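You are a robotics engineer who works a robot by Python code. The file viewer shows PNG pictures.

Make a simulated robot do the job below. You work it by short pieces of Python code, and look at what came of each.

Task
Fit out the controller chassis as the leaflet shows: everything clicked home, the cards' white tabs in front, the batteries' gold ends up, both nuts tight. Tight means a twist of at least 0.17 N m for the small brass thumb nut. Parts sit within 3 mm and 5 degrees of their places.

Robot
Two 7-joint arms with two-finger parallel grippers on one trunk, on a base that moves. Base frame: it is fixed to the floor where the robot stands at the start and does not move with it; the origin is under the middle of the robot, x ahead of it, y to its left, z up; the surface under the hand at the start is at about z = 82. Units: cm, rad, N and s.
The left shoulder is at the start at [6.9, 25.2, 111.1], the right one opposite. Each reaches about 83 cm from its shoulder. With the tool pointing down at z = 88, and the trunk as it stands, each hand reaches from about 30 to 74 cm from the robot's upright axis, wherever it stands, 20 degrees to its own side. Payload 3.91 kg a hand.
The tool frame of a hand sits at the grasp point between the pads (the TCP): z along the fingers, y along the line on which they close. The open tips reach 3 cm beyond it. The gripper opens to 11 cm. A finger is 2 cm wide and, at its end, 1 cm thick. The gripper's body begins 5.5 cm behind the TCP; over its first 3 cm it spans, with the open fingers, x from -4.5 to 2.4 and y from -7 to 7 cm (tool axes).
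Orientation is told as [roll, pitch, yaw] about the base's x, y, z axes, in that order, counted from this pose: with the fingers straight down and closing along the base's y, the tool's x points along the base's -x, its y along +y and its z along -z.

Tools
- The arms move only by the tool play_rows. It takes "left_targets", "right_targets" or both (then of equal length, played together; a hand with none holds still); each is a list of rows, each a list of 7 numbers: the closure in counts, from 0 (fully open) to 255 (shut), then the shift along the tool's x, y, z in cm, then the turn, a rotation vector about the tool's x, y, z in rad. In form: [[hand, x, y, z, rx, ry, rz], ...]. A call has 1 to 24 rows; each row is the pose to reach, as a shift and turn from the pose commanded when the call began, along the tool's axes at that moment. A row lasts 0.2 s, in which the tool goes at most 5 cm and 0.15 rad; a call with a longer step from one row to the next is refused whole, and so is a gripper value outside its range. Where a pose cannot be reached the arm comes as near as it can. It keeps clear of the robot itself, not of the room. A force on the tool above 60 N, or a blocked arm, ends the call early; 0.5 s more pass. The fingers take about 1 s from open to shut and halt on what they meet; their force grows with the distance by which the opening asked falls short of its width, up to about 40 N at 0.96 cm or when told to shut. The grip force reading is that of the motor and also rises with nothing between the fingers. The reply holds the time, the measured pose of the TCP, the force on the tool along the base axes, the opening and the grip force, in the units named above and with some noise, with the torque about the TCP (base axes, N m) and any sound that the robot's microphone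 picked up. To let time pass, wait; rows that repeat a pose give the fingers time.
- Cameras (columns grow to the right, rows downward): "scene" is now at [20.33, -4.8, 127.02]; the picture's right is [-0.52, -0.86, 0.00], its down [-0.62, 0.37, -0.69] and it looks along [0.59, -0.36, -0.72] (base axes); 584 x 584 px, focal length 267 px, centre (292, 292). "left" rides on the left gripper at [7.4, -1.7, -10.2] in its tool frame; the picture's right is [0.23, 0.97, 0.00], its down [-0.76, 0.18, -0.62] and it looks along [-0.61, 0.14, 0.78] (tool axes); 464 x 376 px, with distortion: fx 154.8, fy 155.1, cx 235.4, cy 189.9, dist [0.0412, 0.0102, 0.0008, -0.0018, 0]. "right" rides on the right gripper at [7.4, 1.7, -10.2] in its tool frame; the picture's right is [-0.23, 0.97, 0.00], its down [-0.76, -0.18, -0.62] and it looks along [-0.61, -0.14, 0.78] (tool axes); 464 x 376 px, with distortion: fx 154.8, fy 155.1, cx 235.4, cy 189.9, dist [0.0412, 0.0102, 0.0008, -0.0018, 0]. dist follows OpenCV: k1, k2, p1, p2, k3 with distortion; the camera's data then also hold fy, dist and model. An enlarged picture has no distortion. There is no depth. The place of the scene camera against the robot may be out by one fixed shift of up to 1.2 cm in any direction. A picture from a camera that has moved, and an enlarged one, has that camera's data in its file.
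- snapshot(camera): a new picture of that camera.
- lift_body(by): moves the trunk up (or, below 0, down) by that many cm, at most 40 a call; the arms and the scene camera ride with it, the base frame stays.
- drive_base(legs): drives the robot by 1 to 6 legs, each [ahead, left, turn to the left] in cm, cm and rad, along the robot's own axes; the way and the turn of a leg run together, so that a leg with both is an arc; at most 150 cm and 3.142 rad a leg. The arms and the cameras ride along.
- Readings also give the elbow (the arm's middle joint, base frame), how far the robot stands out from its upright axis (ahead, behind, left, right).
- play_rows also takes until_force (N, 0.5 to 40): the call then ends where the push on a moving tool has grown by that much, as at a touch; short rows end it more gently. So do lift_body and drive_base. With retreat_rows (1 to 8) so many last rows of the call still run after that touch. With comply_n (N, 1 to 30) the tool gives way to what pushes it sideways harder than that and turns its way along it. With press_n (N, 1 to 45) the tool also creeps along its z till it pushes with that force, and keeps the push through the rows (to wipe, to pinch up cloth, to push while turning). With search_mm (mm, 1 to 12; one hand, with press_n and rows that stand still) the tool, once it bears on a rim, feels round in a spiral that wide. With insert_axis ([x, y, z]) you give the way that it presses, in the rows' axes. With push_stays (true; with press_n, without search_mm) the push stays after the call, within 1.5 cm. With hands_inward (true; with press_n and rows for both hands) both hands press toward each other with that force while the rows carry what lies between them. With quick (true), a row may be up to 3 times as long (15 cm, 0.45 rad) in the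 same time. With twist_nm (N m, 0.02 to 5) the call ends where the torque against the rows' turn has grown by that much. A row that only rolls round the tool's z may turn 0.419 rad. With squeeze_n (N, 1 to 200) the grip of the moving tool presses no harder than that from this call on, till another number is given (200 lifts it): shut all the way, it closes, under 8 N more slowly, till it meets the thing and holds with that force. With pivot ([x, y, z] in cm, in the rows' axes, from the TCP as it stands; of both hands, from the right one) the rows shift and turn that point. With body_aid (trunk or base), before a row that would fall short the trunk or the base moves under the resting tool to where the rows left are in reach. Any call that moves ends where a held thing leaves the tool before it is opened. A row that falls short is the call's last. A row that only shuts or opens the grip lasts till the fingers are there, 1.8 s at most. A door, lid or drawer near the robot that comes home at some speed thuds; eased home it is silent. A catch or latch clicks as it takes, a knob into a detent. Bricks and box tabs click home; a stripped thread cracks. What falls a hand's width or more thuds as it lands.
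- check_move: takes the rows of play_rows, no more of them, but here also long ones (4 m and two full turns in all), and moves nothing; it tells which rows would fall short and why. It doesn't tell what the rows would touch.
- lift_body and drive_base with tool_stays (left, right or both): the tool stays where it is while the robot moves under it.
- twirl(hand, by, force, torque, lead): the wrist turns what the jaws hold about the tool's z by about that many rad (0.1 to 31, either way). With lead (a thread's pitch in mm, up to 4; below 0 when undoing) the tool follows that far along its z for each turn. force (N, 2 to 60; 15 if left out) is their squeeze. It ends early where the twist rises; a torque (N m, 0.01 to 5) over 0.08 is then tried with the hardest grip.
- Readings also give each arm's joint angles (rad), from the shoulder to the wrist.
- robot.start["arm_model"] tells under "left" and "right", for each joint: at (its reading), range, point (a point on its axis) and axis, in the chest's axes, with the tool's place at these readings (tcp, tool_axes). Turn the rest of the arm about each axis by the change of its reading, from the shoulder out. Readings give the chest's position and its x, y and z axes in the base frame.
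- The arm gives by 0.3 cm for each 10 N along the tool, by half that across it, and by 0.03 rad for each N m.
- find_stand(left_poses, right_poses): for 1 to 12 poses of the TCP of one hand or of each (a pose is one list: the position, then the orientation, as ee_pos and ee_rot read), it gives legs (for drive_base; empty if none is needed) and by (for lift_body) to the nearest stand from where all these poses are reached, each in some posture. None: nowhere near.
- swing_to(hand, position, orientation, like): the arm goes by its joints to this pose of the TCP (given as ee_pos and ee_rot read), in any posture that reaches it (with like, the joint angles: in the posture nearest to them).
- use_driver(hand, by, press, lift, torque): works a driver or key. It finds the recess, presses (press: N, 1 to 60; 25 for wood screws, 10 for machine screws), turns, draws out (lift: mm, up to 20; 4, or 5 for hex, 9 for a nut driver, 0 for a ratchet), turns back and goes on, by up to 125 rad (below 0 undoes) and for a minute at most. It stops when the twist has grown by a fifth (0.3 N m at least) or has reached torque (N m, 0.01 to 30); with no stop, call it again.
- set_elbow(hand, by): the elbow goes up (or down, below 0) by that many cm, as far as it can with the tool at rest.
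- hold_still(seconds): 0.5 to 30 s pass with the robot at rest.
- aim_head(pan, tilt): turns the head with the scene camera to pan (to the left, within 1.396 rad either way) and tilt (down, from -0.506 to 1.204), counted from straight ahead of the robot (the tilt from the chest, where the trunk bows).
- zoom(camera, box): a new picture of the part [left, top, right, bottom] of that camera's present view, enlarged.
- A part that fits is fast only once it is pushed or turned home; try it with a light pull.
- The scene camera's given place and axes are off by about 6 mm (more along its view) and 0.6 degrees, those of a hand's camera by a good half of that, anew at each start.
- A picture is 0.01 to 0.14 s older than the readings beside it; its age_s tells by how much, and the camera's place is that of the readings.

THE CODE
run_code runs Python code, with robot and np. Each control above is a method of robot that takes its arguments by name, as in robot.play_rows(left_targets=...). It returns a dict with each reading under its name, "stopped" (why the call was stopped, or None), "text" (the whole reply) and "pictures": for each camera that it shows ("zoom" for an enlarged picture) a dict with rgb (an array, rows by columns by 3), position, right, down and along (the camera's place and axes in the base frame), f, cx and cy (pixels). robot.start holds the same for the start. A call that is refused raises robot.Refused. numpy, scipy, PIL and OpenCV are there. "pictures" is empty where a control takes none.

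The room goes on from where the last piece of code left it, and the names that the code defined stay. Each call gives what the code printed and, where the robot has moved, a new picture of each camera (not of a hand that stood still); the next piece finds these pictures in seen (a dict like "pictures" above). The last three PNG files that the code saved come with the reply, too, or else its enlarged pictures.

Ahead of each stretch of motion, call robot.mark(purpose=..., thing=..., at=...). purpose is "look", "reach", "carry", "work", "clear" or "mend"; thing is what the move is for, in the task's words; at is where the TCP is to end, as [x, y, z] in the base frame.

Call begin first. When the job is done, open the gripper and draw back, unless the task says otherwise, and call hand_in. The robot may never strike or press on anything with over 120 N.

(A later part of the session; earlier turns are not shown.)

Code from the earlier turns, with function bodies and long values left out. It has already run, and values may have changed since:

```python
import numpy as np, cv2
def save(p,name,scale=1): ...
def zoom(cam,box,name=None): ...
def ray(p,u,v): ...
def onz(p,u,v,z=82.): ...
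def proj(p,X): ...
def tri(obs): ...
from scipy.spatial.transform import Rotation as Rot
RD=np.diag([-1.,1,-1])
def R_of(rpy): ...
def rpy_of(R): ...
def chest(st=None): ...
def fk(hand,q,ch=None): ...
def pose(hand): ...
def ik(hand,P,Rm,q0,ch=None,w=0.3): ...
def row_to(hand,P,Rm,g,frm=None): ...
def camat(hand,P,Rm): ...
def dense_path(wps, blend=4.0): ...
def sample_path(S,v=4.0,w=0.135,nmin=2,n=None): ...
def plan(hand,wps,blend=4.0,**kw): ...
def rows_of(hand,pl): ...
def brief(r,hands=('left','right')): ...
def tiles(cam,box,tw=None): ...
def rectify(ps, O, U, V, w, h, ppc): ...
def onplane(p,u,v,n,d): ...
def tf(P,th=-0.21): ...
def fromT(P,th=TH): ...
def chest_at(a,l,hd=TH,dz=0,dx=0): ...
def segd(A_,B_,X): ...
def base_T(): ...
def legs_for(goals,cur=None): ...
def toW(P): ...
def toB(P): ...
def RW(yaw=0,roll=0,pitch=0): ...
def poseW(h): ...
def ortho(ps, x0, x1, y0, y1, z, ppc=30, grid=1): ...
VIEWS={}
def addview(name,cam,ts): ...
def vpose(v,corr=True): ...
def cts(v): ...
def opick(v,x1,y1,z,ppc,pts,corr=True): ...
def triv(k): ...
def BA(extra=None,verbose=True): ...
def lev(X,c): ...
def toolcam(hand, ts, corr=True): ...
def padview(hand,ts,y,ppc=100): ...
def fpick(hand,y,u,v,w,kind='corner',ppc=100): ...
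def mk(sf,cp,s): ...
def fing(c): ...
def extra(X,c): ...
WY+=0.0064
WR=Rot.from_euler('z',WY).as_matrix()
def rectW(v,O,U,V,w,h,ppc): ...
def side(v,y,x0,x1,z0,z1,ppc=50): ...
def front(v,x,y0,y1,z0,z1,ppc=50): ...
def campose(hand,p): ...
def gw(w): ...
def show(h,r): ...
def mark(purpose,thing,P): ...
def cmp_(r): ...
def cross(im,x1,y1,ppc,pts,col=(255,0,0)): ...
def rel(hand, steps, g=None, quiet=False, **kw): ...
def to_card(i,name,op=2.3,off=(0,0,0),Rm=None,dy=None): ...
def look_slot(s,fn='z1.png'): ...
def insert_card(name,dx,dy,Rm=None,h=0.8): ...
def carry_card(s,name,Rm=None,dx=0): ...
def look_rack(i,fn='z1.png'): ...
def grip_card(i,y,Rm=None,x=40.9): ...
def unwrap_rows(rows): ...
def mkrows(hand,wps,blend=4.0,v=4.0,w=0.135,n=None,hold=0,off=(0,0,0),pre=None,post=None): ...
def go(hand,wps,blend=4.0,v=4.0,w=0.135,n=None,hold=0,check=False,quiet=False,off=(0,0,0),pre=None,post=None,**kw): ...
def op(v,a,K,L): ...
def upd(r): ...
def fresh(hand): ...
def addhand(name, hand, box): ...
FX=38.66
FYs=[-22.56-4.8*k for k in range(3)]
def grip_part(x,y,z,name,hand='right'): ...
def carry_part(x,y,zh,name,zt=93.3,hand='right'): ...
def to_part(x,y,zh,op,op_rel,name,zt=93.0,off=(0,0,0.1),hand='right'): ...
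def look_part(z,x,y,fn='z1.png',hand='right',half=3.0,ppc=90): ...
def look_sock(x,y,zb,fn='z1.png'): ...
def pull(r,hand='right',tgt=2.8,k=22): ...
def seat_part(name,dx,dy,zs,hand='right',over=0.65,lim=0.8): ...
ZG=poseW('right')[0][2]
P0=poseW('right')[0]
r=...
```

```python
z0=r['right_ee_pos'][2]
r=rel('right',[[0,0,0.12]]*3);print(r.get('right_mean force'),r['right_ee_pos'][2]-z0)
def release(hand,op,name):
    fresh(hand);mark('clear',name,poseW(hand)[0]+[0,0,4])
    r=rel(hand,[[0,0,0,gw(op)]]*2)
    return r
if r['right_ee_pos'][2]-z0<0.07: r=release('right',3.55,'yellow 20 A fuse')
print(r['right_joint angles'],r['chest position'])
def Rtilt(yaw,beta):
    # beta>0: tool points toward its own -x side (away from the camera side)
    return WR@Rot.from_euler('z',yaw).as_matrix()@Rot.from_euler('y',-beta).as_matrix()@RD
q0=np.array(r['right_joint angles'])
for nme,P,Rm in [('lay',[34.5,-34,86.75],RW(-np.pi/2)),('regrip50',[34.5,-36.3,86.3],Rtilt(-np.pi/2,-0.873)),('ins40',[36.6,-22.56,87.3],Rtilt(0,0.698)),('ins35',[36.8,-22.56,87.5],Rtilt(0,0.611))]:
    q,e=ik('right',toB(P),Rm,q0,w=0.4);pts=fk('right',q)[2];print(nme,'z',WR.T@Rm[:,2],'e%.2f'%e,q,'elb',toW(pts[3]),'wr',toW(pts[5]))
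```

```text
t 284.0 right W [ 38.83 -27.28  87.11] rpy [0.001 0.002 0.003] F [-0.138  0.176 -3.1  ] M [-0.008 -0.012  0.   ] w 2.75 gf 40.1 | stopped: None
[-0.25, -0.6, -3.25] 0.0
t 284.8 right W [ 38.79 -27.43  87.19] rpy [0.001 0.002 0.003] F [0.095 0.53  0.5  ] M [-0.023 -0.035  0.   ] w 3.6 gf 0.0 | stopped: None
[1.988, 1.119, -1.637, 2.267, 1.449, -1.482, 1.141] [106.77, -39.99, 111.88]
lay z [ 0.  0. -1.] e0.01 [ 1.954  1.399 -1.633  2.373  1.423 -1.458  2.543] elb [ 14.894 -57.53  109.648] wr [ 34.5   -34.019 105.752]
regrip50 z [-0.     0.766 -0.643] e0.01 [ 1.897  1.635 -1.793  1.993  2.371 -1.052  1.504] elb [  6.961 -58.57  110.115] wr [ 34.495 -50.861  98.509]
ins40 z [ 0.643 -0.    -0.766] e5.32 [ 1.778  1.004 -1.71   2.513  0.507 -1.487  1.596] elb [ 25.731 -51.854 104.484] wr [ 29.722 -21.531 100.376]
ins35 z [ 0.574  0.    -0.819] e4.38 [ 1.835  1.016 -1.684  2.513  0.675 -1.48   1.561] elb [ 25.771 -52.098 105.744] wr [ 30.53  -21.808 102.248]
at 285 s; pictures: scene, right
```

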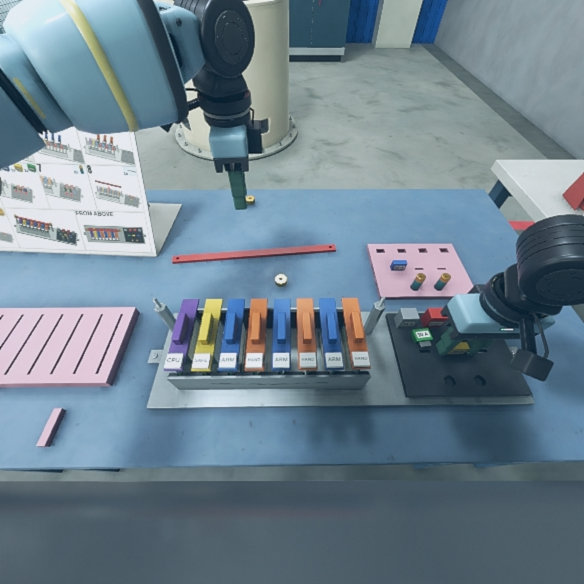

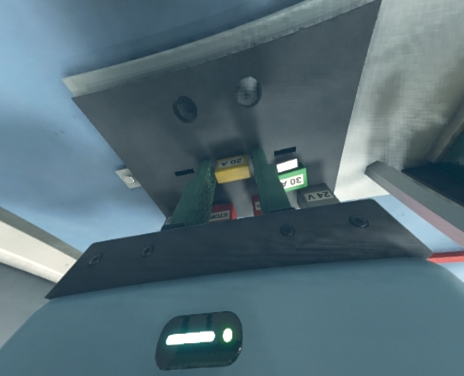

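```python
GY=0.117
mark('mend','green 30 A fuse',[41.3,-22.45,86.8])
fresh('right');P0=poseW('right')[0]
r=go('right',[([P0[0],P0[1],90.6],None),([41.2,-22.45,90.6],RW(GY),gw(3.6))],blend=1.5,v=2.2)
r=upd(robot.drive_base(legs=[[-10,0,0]],tool_stays='right'));show('right',r);print(toW(list(r['robot x, y, heading'][:2])+[0]),r['robot x, y, heading'][2]-WY,toW(r['left_ee_pos']))
look_part(84.8,41.2,-22.45,half=3.5)
```

```text
t 286.4 right W [ 41.28 -22.58  90.66] rpy [0.    0.004 0.112] F [-0.841 -0.378  0.3  ] M [-0.012  0.008  0.   ] w 3.6 gf 0.1 | stopped: None
   cam-pose [ 41.278 -22.58   90.66 ] [0.    0.004 0.112]
t 288.9 right W [ 41.2  -22.48  90.65] rpy [0.002 0.004 0.113] F [-0.27  -0.668 -0.6  ] M [-0.002  0.01   0.03 ] w 3.6 gf 0.1 | stopped: None
[-10.083   0.073   0.   ] -0.008992653589793509 [51.906  8.981 99.93 ]
tcp [ 41.197 -22.484  90.65 ] dcam [-0.221 -0.002 -0.034]
at 289 s; pictures: scene, right, left, z1.png
```

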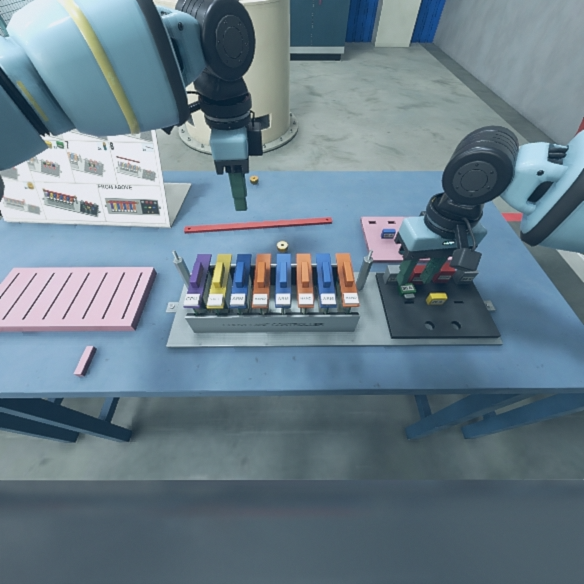

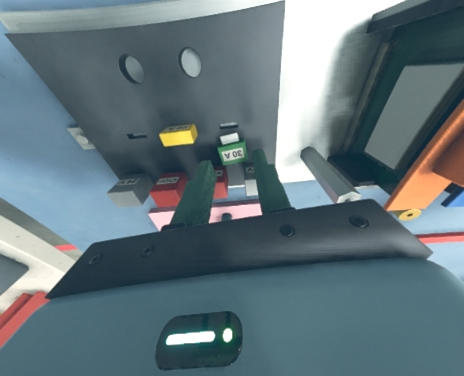

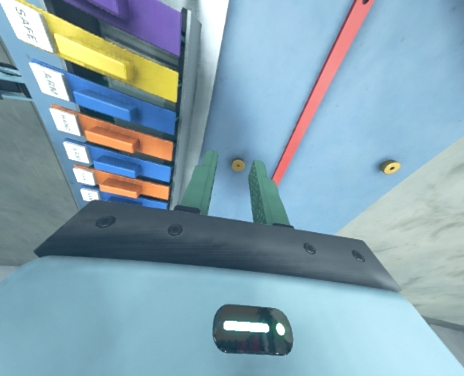

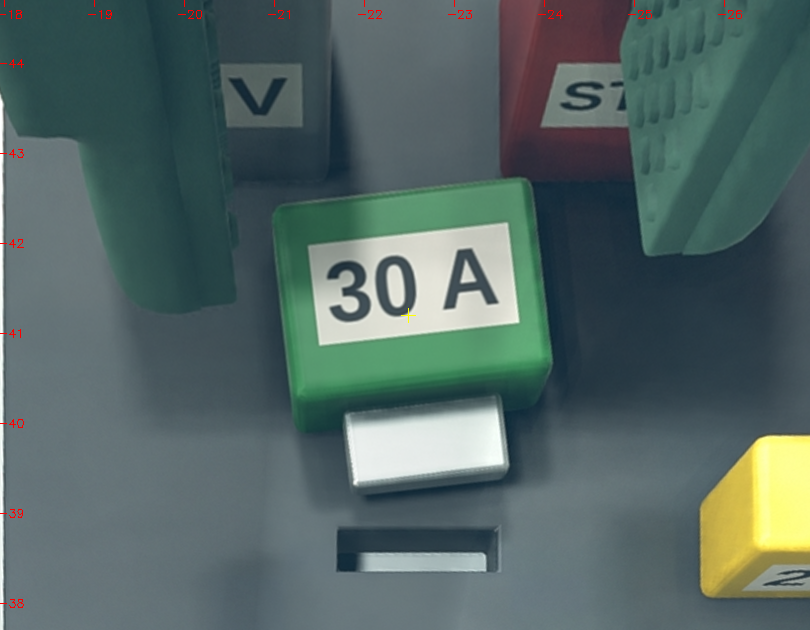

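```python
mark('mend','green 30 A fuse',[41.38,-22.55,86.85])
r=go('right',[([41.38,-22.55,89.8],RW(GY)),([41.38,-22.55,86.85],)],v=1.0,blend=0.3,until_force=4)
if not r['stopped']:
    r=rel('right',[[0,0,0,255]]*2);ZG=poseW('right')[0][2]
    if 2.6<r['right_gripper_width']<3.0:
        P0=poseW('right')[0]
        wps=[([P0[0],P0[1],90.2],None,255),([34.5,-34,90.2],RW(-np.pi/2)),([34.5,-34,ZG+0.6],)]
        if go('right',wps,blend=1.2,v=2.5,check=True).startswith('every'):
            mark('mend','green 30 A fuse',[34.5,-34,ZG])
            r=go('right',wps,blend=1.2,v=2.5)
            d=poseW('right')[0][2]-ZG+0.15
            r=rel('right',[[0,0,-d*(i+1)/4] for i in range(4)],until_force=2.5)
            look_part(84.8,34.5,-34,half=3.5)
```

```text
t 290.9 right W [ 41.47 -22.48  86.86] rpy [0.    0.002 0.113] F [-0.054 -0.726  2.2  ] M [-0.065 -0.034  0.01 ] w 3.61 gf 0.3 | stopped: None
   cam-pose [ 41.472 -22.479  86.86 ] [0.    0.002 0.113]
t 291.7 right W [ 41.46 -22.46  86.86] rpy [0.    0.002 0.113] F [0.469 0.199 2.3  ] M [-0.006  0.029 -0.03 ] w 2.76 gf 39.7 | stopped: None
17 every row is in reach
t 295.6 right W [ 34.63 -34.17  87.47] rpy [ 0.003  0.001 -1.564] F [ 0.375 -0.331 -0.3  ] M [ 0.031 -0.004  0.   ] w 2.76 gf 39.8 | stopped: None
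   cam-pose [ 34.625 -34.175  87.47 ] [ 0.003  0.001 -1.564]
t 297.1 right W [ 34.42 -34.13  86.9 ] rpy [ 0.003  0.001 -1.562] F [-0.605 -0.533 -0.6  ] M [-0.     0.051 -0.03 ] w 2.76 gf 39.9 | stopped: stopped in row 4 (right hand): the force on the tool changed by as much as was asked; the commanded pose now lies on the row's line, as far along as the tool got
  | stopped in row 4 (right hand): the force on the tool changed by as much as was asked; the commanded pose now lies on the row's line, as far along as the tool got
tcp [ 34.421 -34.125  86.9  ] dcam [ 0.06  -0.038 -0.125]
at 297 s; pictures: scene, right, z1.png
```

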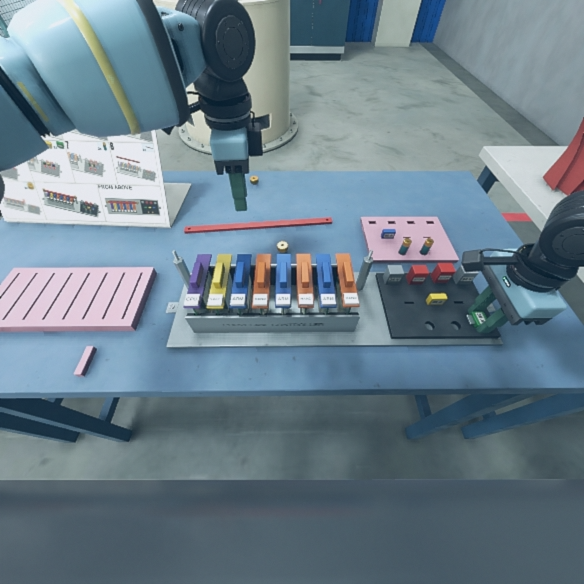

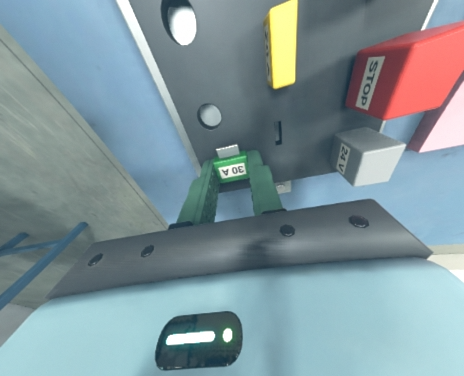

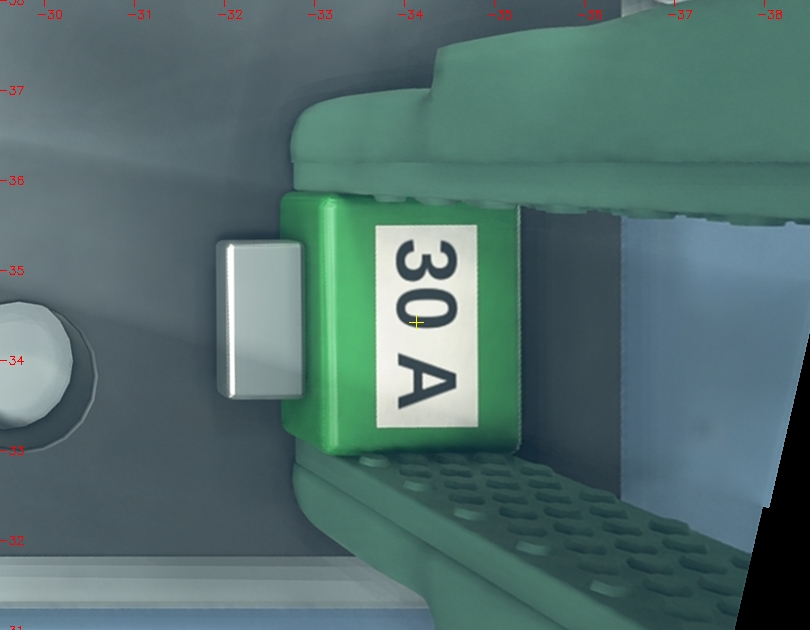

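```python
mark('mend','green 30 A fuse',[34.42,-36.3,86.7])
r=rel('right',[[0,0,0,gw(3.7)]]*2)
B50=-0.873;YW=-np.pi/2
wps=[([34.42,-34.6,87.6],Rtilt(YW,-0.15)),([34.42,-35.7,87.6],Rtilt(YW,-0.6)),([34.42,-36.3,87.15],Rtilt(YW,B50))]
if r['right_gripper_width']>3.5 and go('right',wps,blend=0.5,v=1.0,w=0.12,check=True).startswith('every'):
    r=go('right',wps,blend=0.5,v=1.0,w=0.12,hold=1);print(r['right_joint angles'],toW(r['right_elbow']))
    addhand('Ra','right',[170,95,300,205]);save(ortho(cts('Ra'),31,38,-39,-30,84.8,90),'z1.png')
    save(zoom('scene',[440,265,540,365]),'z2.png')
```

```text
t 297.9 right W [ 34.42 -34.13  86.9 ] rpy [ 0.003  0.001 -1.562] F [ 0.844 -0.132  0.1  ] M [-0.004 -0.031  0.02 ] w 3.69 gf 0.0 | stopped: None
9 every row is in reach
t 300.0 right W [ 34.44 -36.18  87.22] rpy [ 0.003  0.871 -1.576] F [-0.766  0.25  -0.2  ] M [-0.006 -0.022 -0.02 ] w 3.69 gf 0.0 | stopped: None
   cam-pose [ 34.438 -36.184  87.22 ] [ 0.003  0.871 -1.576]
[1.667, 1.367, -1.449, 1.684, 2.37, -1.154, 1.569] [  5.316 -57.401 108.09 ]
at 300 s; pictures: scene, right, z1.png, z2.png
```

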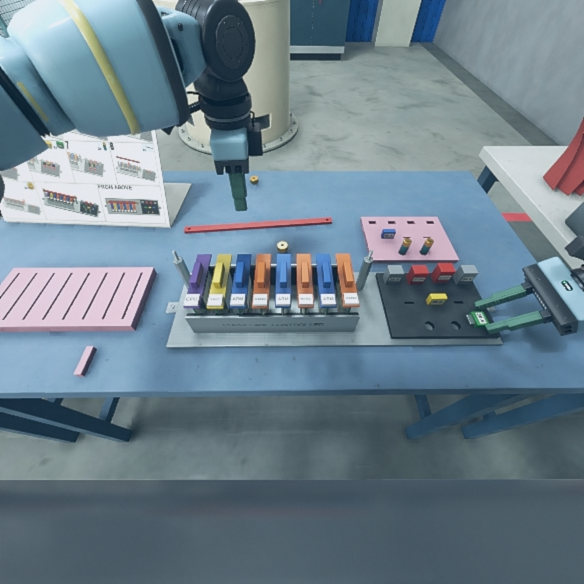

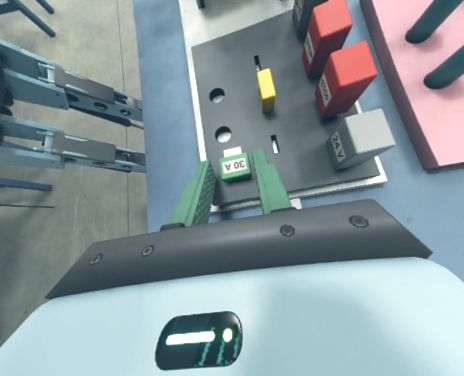

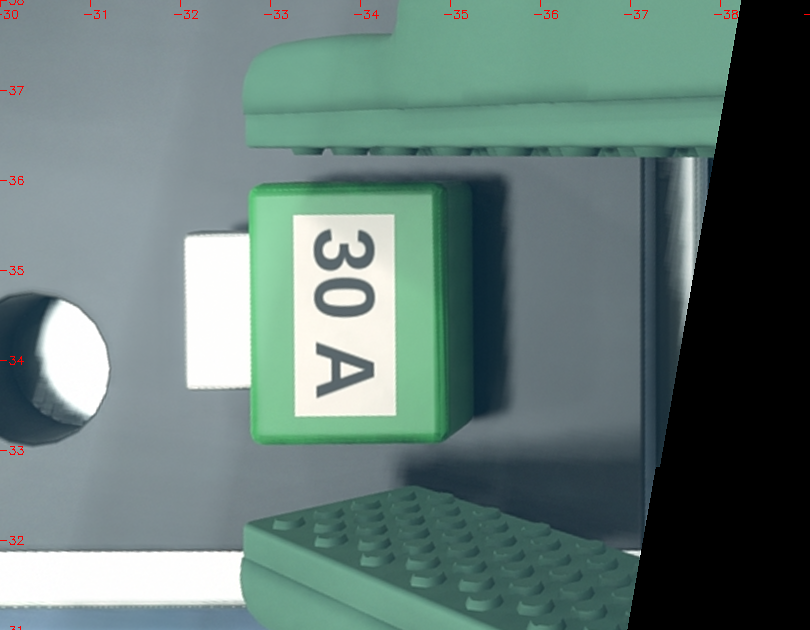

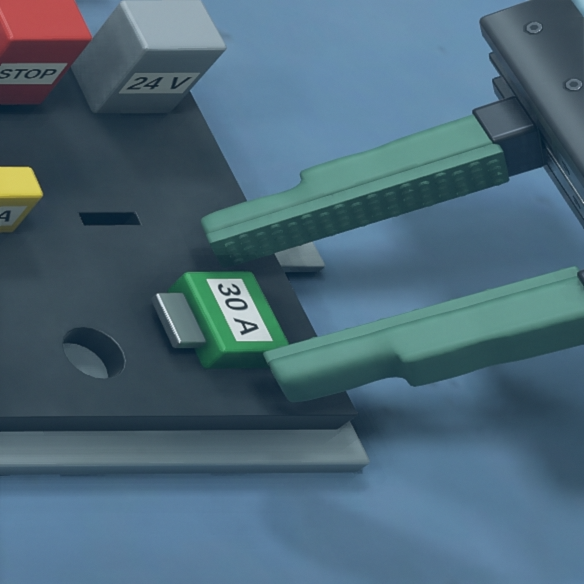

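```python
r=rel('right',[[0.03,0.03,-0.15],[0.05,0.05,-0.3],[0.05,0.05,-0.45],[0.05,0.05,-0.55]],until_force=3)
r=rel('right',[[0,0,0,255]]*2)
Pg,Rg=pose('right')
addhand('Ra','right',[170,95,300,205]);save(ortho(cts('Ra'),31,38,-39,-30,84.95,90),'z1.png')
save(zoom('scene',[440,265,540,365]),'z2.png')
```

```text
t 301.1 right W [ 34.31 -36.1   86.6 ] rpy [ 0.     0.87  -1.578] F [-0.095 -0.53   1.   ] M [-0.016 -0.024  0.01 ] w 3.69 gf 0.0 | stopped: None
t 301.9 right W [ 34.31 -36.09  86.58] rpy [ 0.     0.87  -1.578] F [-0.813  1.466  0.6  ] M [-0.014 -0.033  0.06 ] w 2.76 gf 40.3 | stopped: None
at 302 s; pictures: scene, right, z1.png, z2.png
```

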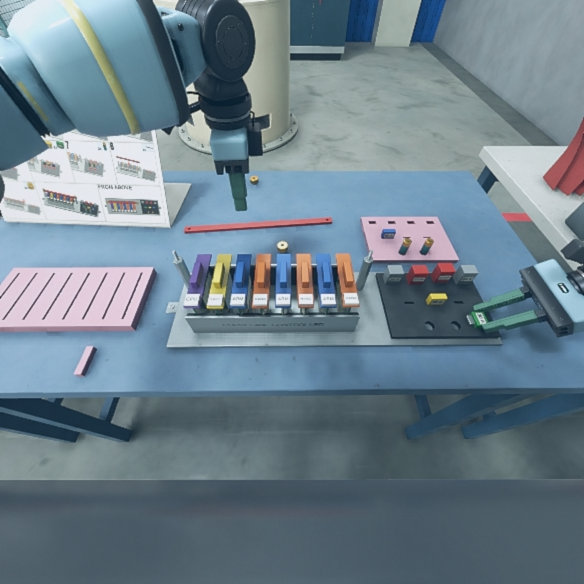

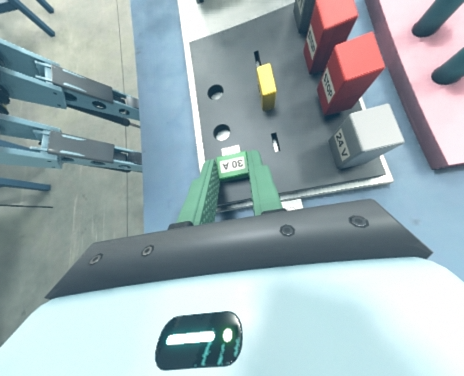

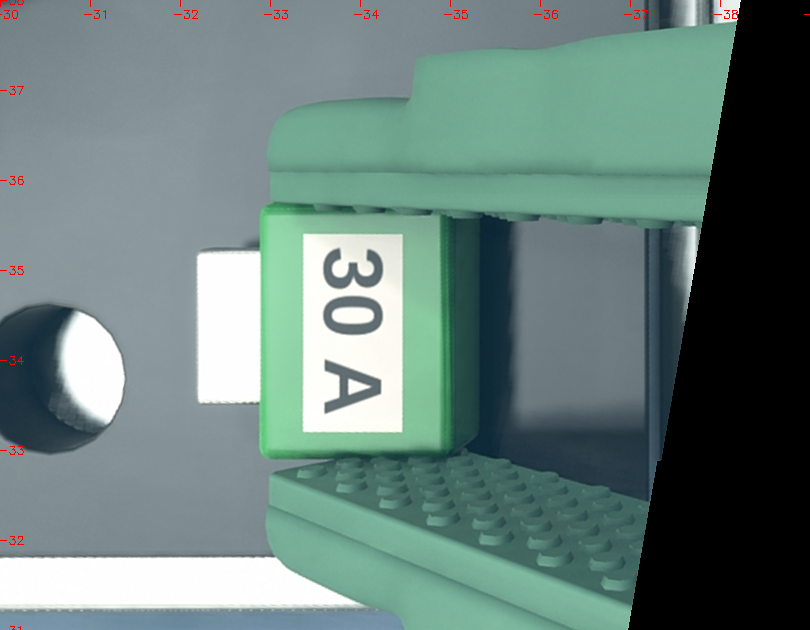

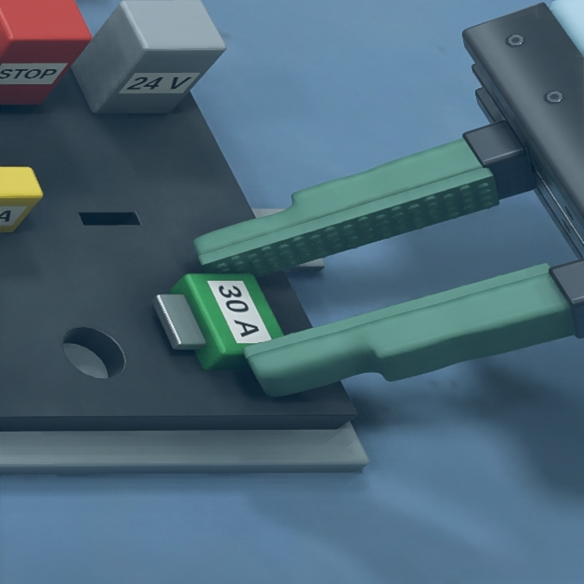

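```python
RF=Rtilt(0,0.7008)
fresh('right');P0=poseW('right')[0]
wps=[([P0[0],P0[1],91],None,255),([35.5,-29,93.5],Rtilt(-0.8,-0.1)),([36.63,-22.6,92],RF),([36.63,-22.6,88.7],)]
if go('right',wps,blend=1.5,v=2.5,w=0.135,check=True).startswith('every'):
    mark('mend','green 30 A fuse',[36.63,-22.6,86.94])
    r=go('right',wps,blend=1.5,v=2.5,w=0.135,hold=2);print(r['right_joint angles'],toW(r['right_elbow']))
    addhand('Ra','right',[170,95,300,205]);print(toW(vpose('Ra')[0]))
    save(zoom('right',[195,115,272,178]),'z1.png',2)
    addview('Sa','scene',tiles('scene',[370,260,460,340]));print(toW(vpose('Sa')[0]))
    save(np.hstack([front('Ra',38.7,-26,-19,82,89,100),ortho(cts('Sa'),35.5,42.5001,-26,-19,83.65,100)]),'z2.png')
```

```text
21 every row is in reach
t 306.6 right W [ 36.72 -22.62  88.68] rpy [ 0.004 -0.699  0.005] F [-0.04   0.196  0.   ] M [-0.018  0.037 -0.02 ] w 2.76 gf 40.1 | stopped: None
   cam-pose [ 36.723 -22.622  88.68 ] [ 0.004 -0.699  0.005]
[1.901, 1.019, -1.696, 2.389, 0.607, -1.354, 1.499] [ 15.775 -52.372 107.5  ]
[ 25.439 -20.896  91.653]
[ 10.34    0.55  126.495]
at 307 s; pictures: scene, right, z1.png, z2.png
```

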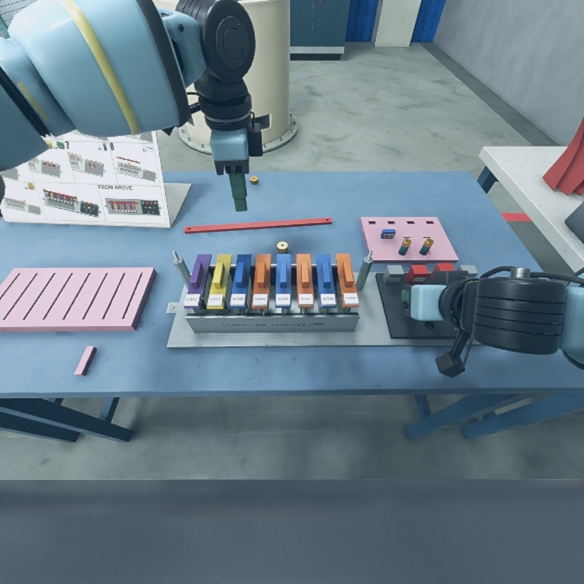

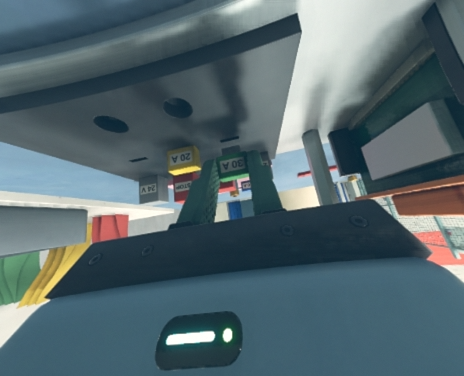

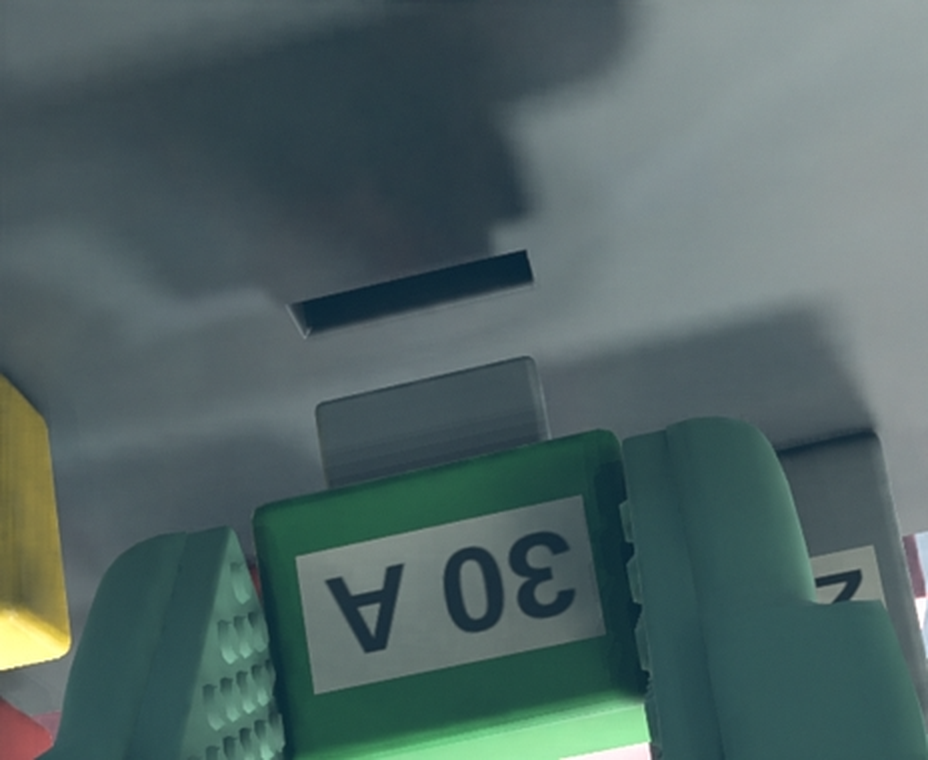

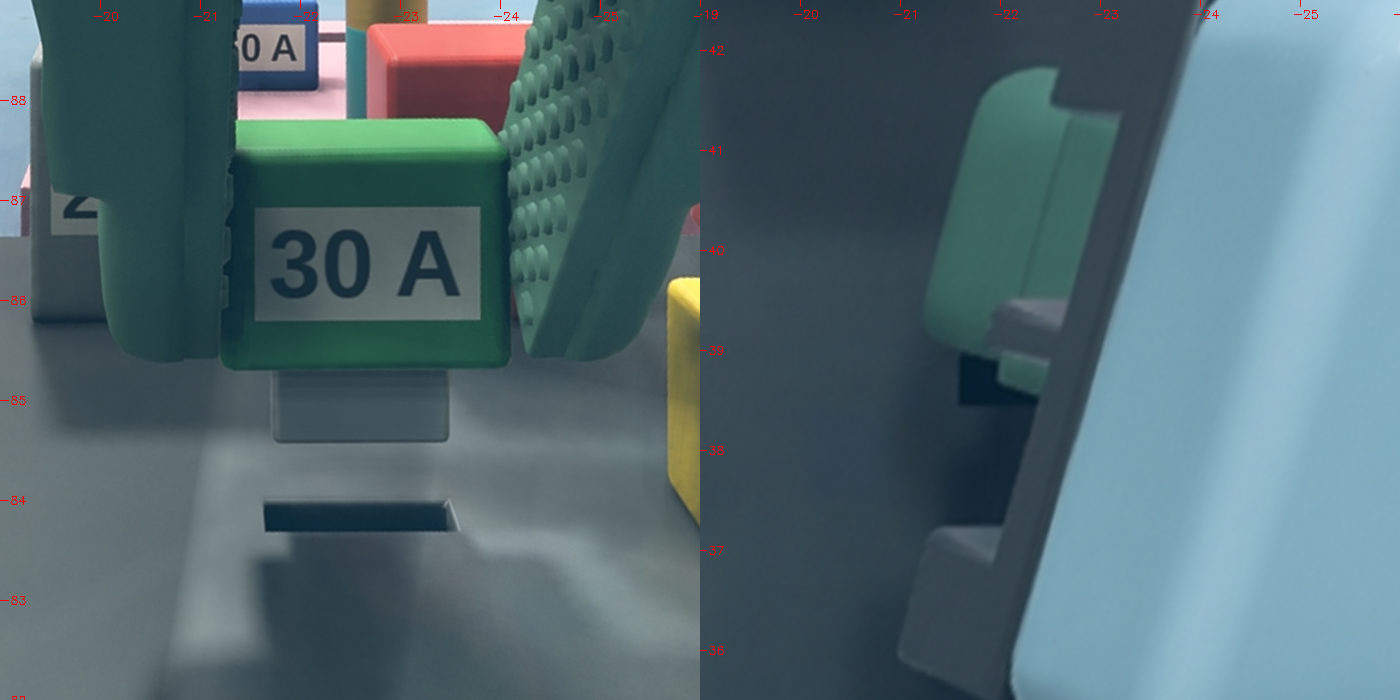

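```python
addhand('Ra','right',[80,85,300,205])
im=ortho(cts('Ra'),31,45,-36,-16.5,83.65,70).astype(float);im=np.clip(255*(im/np.percentile(im,95))**0.7,0,255).astype(np.uint8)
save(im,'z1.png')
im=front('Ra',38.7,-24.5,-20.8,83,88,250).astype(float);im=np.clip(255*(im/np.percentile(im,95))**0.7,0,255).astype(np.uint8)
save(im,'z2.png')
```

```text
at 307 s; pictures: z1.png, z2.png
```

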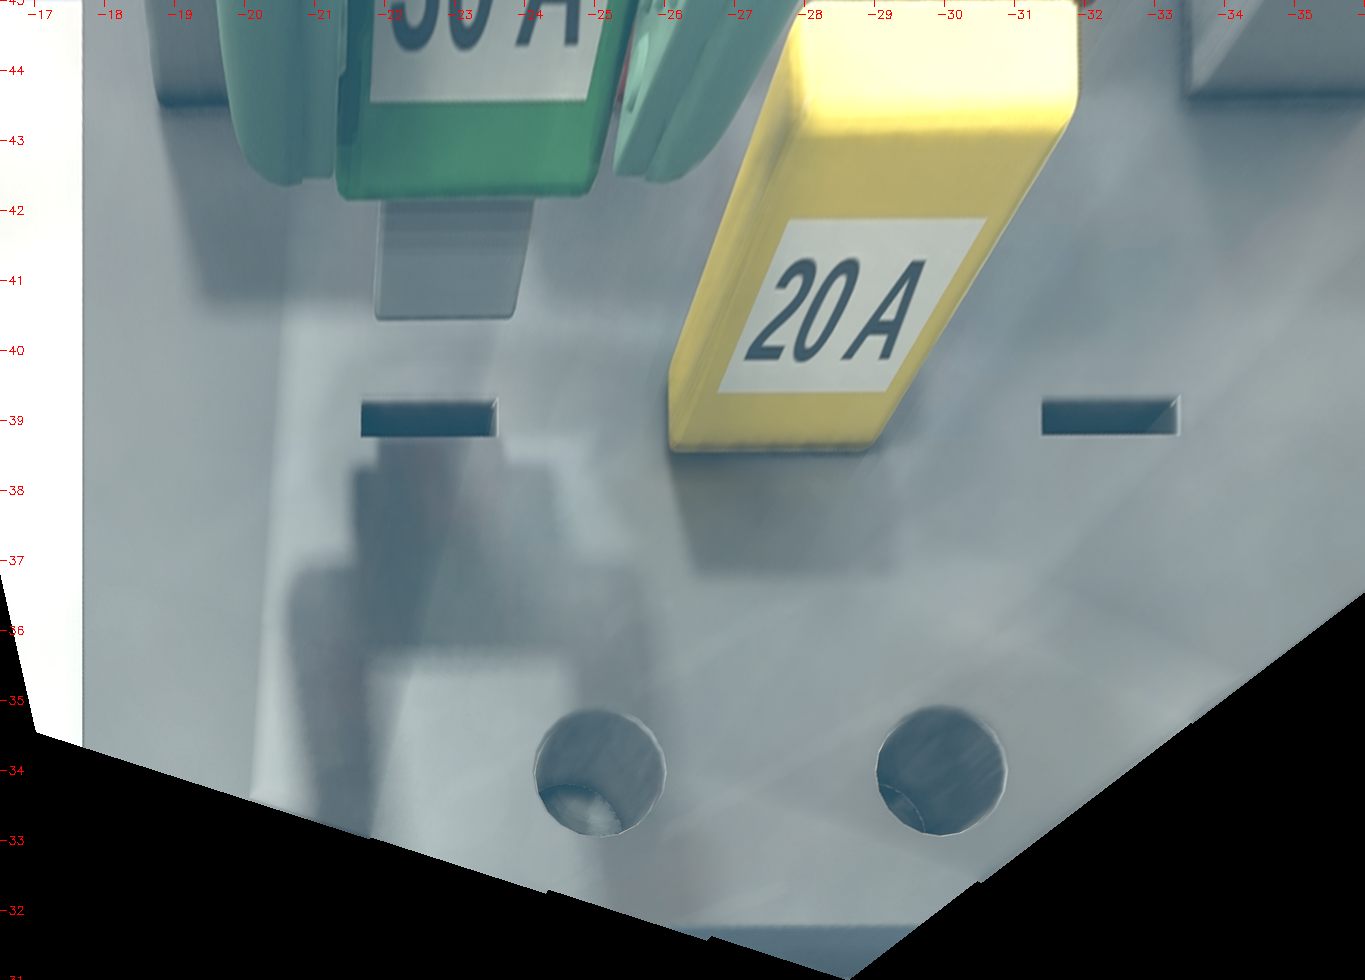

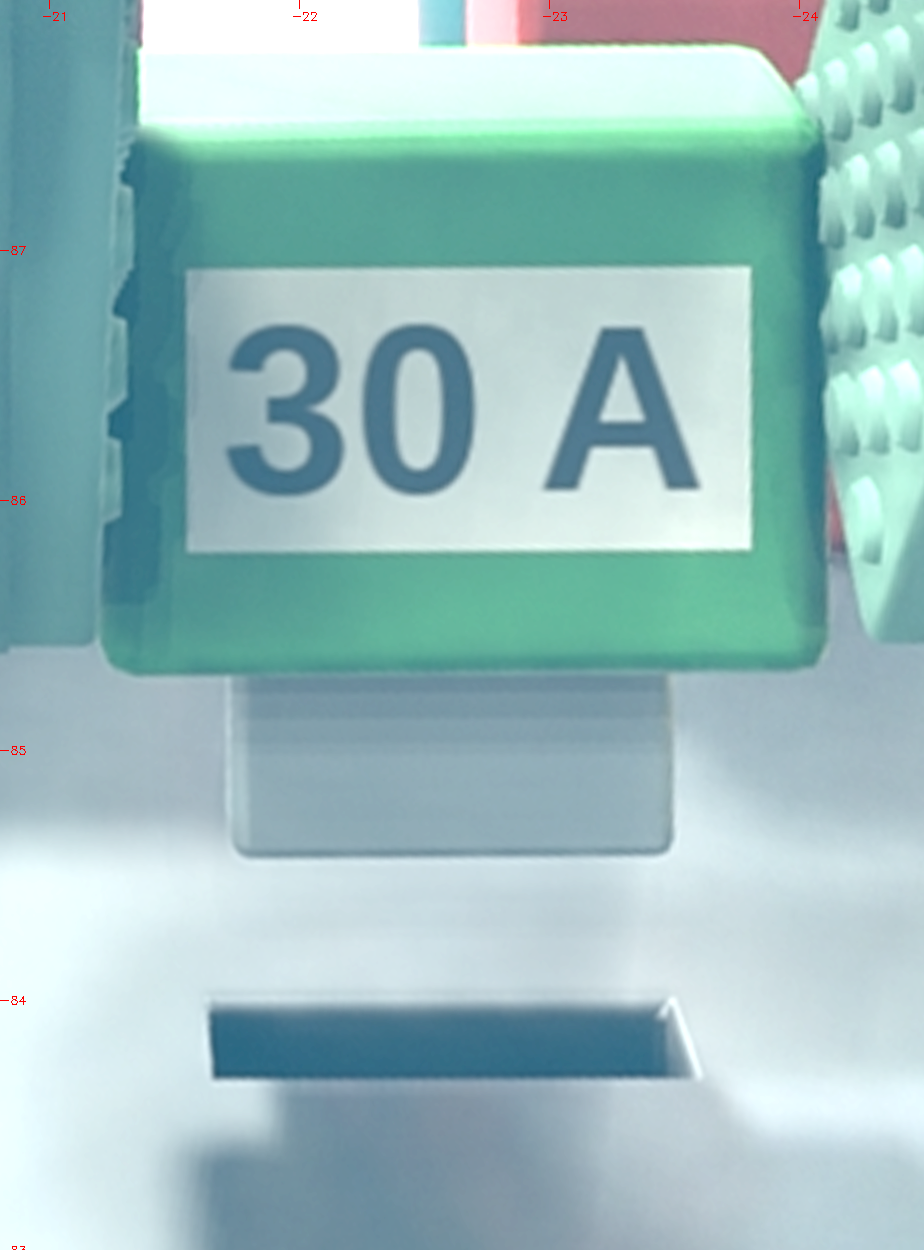

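```python
_m=mark
def mark(purpose,thing,P): _m('mend' if MEND else purpose,thing,P)
MEND=True
r=seat_part('green 30 A fuse',-0.15,0.03,87.04,over=0.5,lim=0.72)
if 'snap' in r['text']: r=pull(r,tgt=2.0,k=28)
save(zoom('right',[170,105,286,199]),'z1.png',2)
```

```text
t 308.1 right W [ 36.52 -22.74  87.62] rpy [ 0.006 -0.705  0.003] F [-0.32   1.057  4.7  ] M [ 0.016 -0.078  0.04 ] w 2.76 gf 39.9 | stopped: None
above seat 0.5799999999999983
t 309.4 right W [ 36.63 -22.64  87.08] rpy [ 0.004 -0.711  0.006] F [-2.735  1.375 12.3  ] M [-0.009 -0.155 -0.04 ] w 2.76 gf 40.0 | stopped: None
  | heard: snap
above seat 0.03999999999999204
t 310.2 right W [ 36.66 -22.63  87.1 ] rpy [ 0.002 -0.698  0.005] F [-3.056 -0.529  2.9  ] M [-0.006 -0.022 -0.01 ] w 2.76 gf 40.6 | stopped: None
pull [1.69, 0.64, 2.67] moved 0.02
at 310 s; pictures: scene, right, z1.png
```

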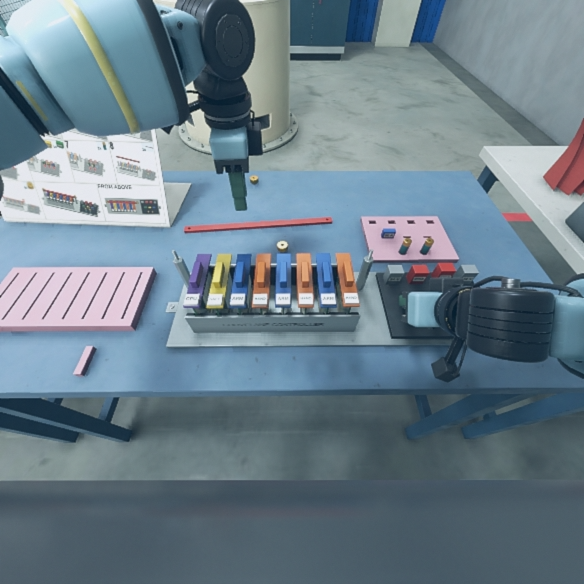

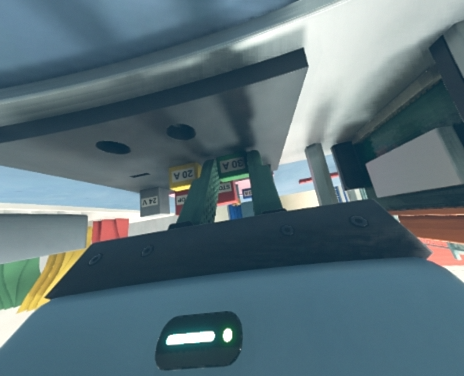

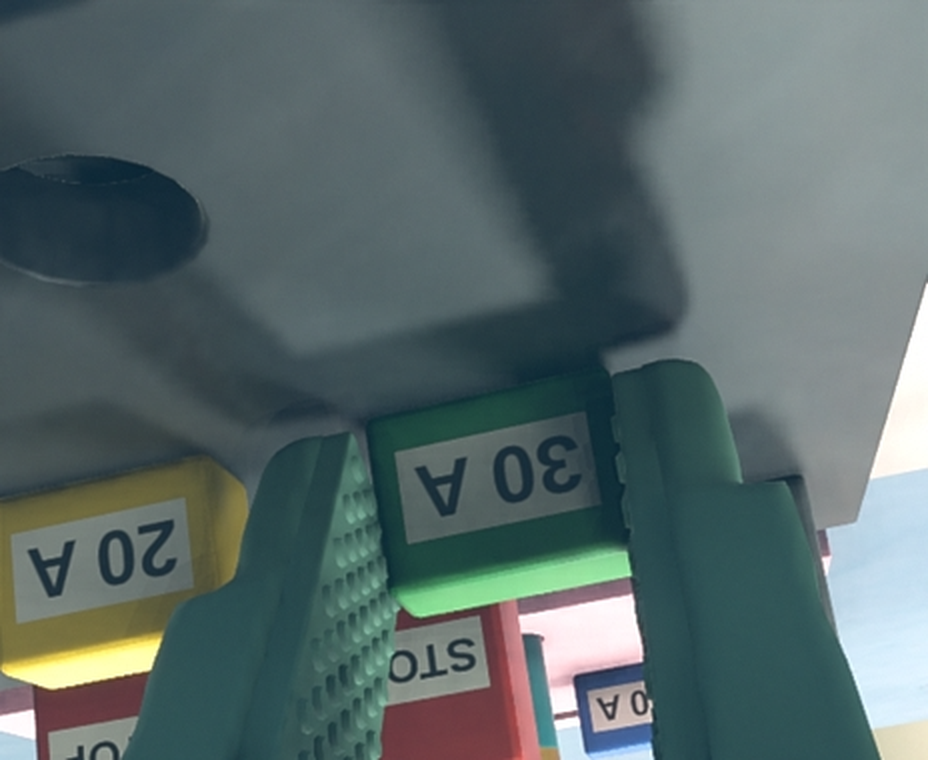

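```python
z0=r['right_ee_pos'][2]
r=rel('right',[[0,0,0.25]]*3);print(r.get('right_mean force'),r['right_ee_pos'][2]-z0)
if r['right_ee_pos'][2]-z0<0.07:
    r=release('right',3.4,'green 30 A fuse');MEND=False
    if r['right_gripper_width']>3.2:
        P0=poseW('right')[0]
        wps=[([P0[0],P0[1],92.0],None),([48,-22.6,93],RW(),gw(3.6)),([57.88,-22.62,92.5],),([57.88,-22.62,89.5],)]
        if go('right',wps+[([57.88,-22.62,86.5],)],blend=2,v=3,check=True).startswith('every'):
            mark('reach','blue 60 A fuse',[57.88,-22.62,86.5]);r=go('right',wps,blend=2,v=3,hold=1);look_part(85.25,57.8,-22.6)
```

```text
t 310.9 right W [ 36.74 -22.68  86.98] rpy [ 0.004 -0.693  0.002] F [-1.607 -0.128 -4.4  ] M [-0.025  0.169  0.02 ] w 2.76 gf 40.2 | stopped: None
[1.75, -0.62, -4.16] -0.11999999999999034
t 312.6 right W [ 36.75 -22.68  87.  ] rpy [ 0.004 -0.693  0.002] F [0.054 0.726 0.4  ] M [-0.008 -0.012  0.01 ] w 3.38 gf 0.2 | stopped: None
14 every row is in reach
t 315.5 right W [ 57.83 -22.7   90.04] rpy [-0.002 -0.007  0.003] F [-0.314  0.037  0.4  ] M [0.018 0.014 0.01 ] w 3.48 gf 0.0 | stopped: None
   cam-pose [ 57.833 -22.695  90.04 ] [-0.002 -0.007  0.003]
tcp [ 57.833 -22.695  90.04 ] dcam [-0.081  0.028 -0.029]
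at 315 s; pictures: scene, right, z1.png
```

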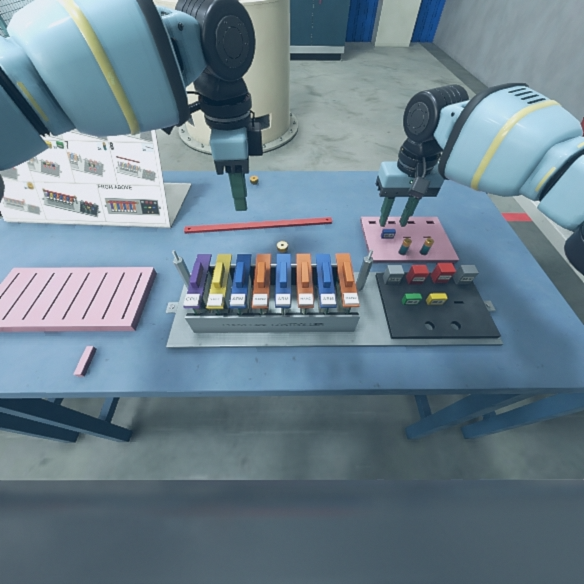

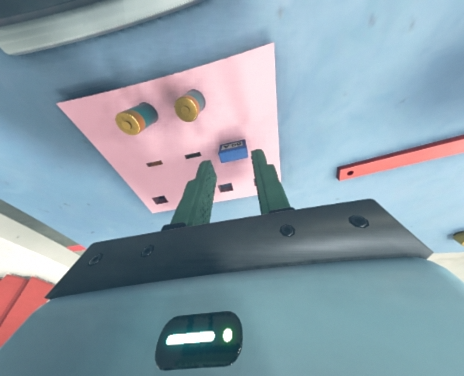

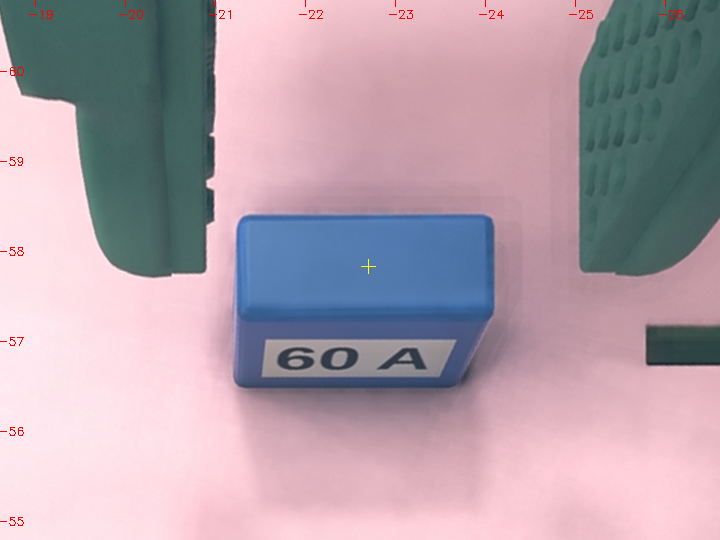

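```python
def look_sock(x,y,zb,fn='z1.png'):
    addhand('Ra','right',[170,95,300,200]);print('dcam',VIEWS['Ra']['dcam'],'cam',toW(vpose('Ra')[0]),'zb',zb)
    c=proj(robot.snapshot(camera='scene')['pictures']['scene'],toB([x,y,85]))[0]
    addview('Sa','scene',tiles('scene',[c[0]-35,c[1]-35,c[0]+35,c[1]+35]));print('scene',toW(vpose('Sa')[0]))
    ims=[]
    for v,z in(('Ra',83.75),('Ra',zb+0.1),('Sa',83.65)):
        im=ortho(cts(v),x-2.5,x+2.5001,y-2.4,y+2.4001,z,100,grid=0).astype(float)
        im=np.ascontiguousarray(np.clip(255*(im/max(np.percentile(im,97),1))**0.8,0,255).astype(np.uint8))
        ims.append(cross(im,x+2.5,y+2.4,100,[(x,y)]))
    save(np.hstack(ims),fn)
r=grip_part(57.83,-22.66,86.6,'blue 60 A fuse');ZG=poseW('right')[0][2];P0=poseW('right')[0]
if not r['stopped'] and 2.6<r['right_gripper_width']<3.0:
    r=carry_part(FX+0.15+(P0[0]-57.83),FYs[2]-0.05,88.9,'blue 60 A fuse',zt=93.2)
    look_sock(FX,FYs[2],83.0+poseW('right')[0][2]-ZG)
```

```text
t 317.4 right W [ 57.83 -22.61  86.57] rpy [-0.002  0.001 -0.006] F [ 0.337 -0.645  1.6  ] M [-0.012  0.008 -0.01 ] w 3.48 gf 0.0 | stopped: None
   cam-pose [ 57.827 -22.615  86.57 ] [-0.002  0.001 -0.006]
t 318.2 right W [ 57.83 -22.61  86.58] rpy [-0.002  0.001 -0.008] F [-0.101  0.49  -0.3  ] M [0.008 0.012 0.   ] w 2.75 gf 39.8 | stopped: None
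t 321.2 right W [ 38.64 -32.32  88.68] rpy [ 0.005 -0.001  0.004] F [ 0.277 -0.351  0.4  ] M [-0.008 -0.012  0.   ] w 2.75 gf 40.3 | stopped: None
   cam-pose [ 38.644 -32.324  88.68 ] [ 0.005 -0.001  0.004]
dcam [0.07  0.17  0.127] cam [ 31.9   -30.61   98.205] zb 85.10000000000001
scene [ 10.338   0.56  126.535]
at 321 s; pictures: scene, right, z1.png
```

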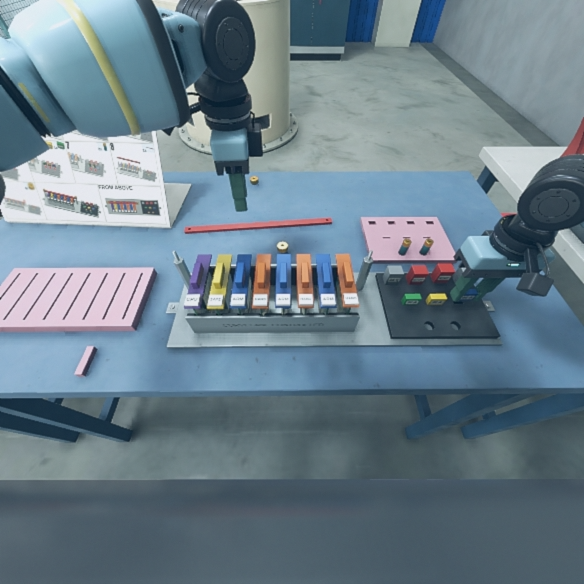

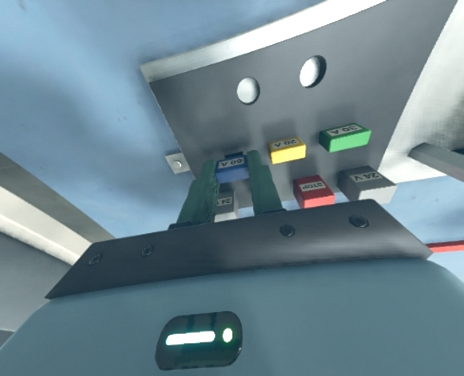

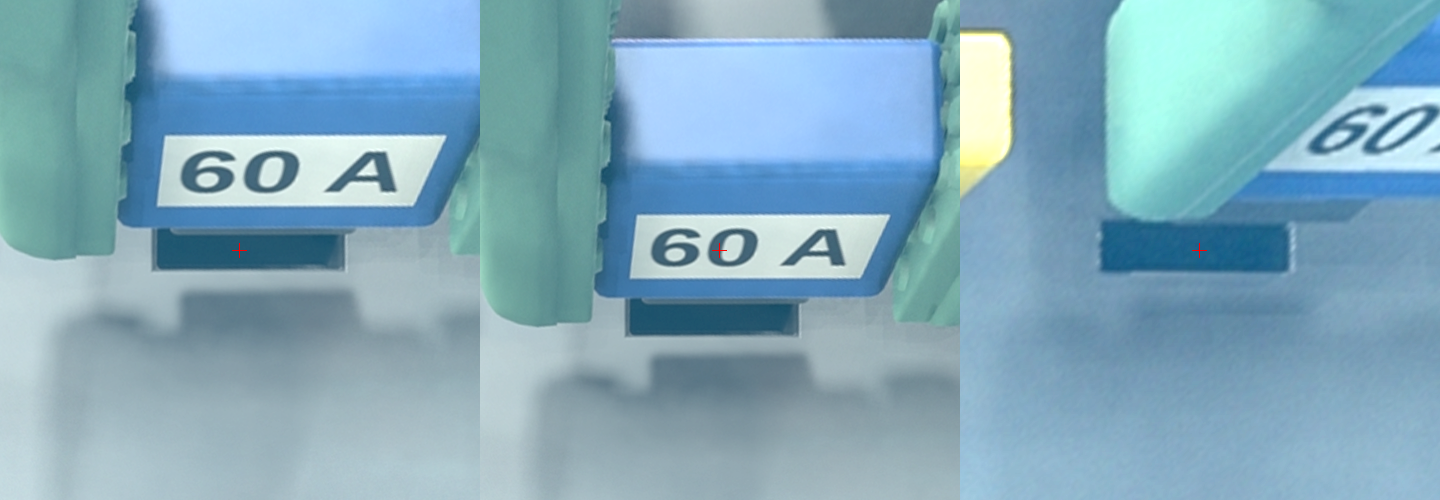

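```python
def pull(r,hand='right',tgt=2.5,k=21):
    z0=r[hand+'_ee_pos'][2];up=(r[hand+'_contact_force'][2]+tgt)/k
    r=rel(hand,[[0,0,up*0.6],[0,0,up],[0,0,up],[0,0,up]]);r['moved']=r[hand+'_ee_pos'][2]-z0;print('pull',r.get(hand+'_mean force'),'moved %.2f'%r['moved']);return r
r=seat_part('blue 60 A fuse',-0.02,0.08,ZG+0.62,over=0.55,lim=0.72)
if 'snap' in r['text']: r=pull(r,tgt=2.0)
```

```text
t 322.6 right W [ 38.78 -32.14  87.74] rpy [ 0.005 -0.003  0.002] F [-0.193 -0.55   4.2  ] M [-0.006 -0.022 -0.01 ] w 2.75 gf 39.8 | stopped: None
above seat 0.539999999999992
t 323.6 right W [ 38.62 -32.23  87.09] rpy [ 0.003 -0.005  0.   ] F [ 0.773 -1.27  11.   ] M [-0.096 -0.03  -0.01 ] w 2.75 gf 40.0 | stopped: None
  | heard: snap
above seat -0.10999999999999943
t 324.5 right W [ 38.63 -32.22  87.09] rpy [ 0.004 -0.001  0.003] F [-0.32   1.057 -2.9  ] M [-0.006 -0.022 -0.02 ] w 2.75 gf 40.1 | stopped: None
pull [-0.65, -1.11, -1.76] moved 0.00
at 325 s; pictures: scene, right
```

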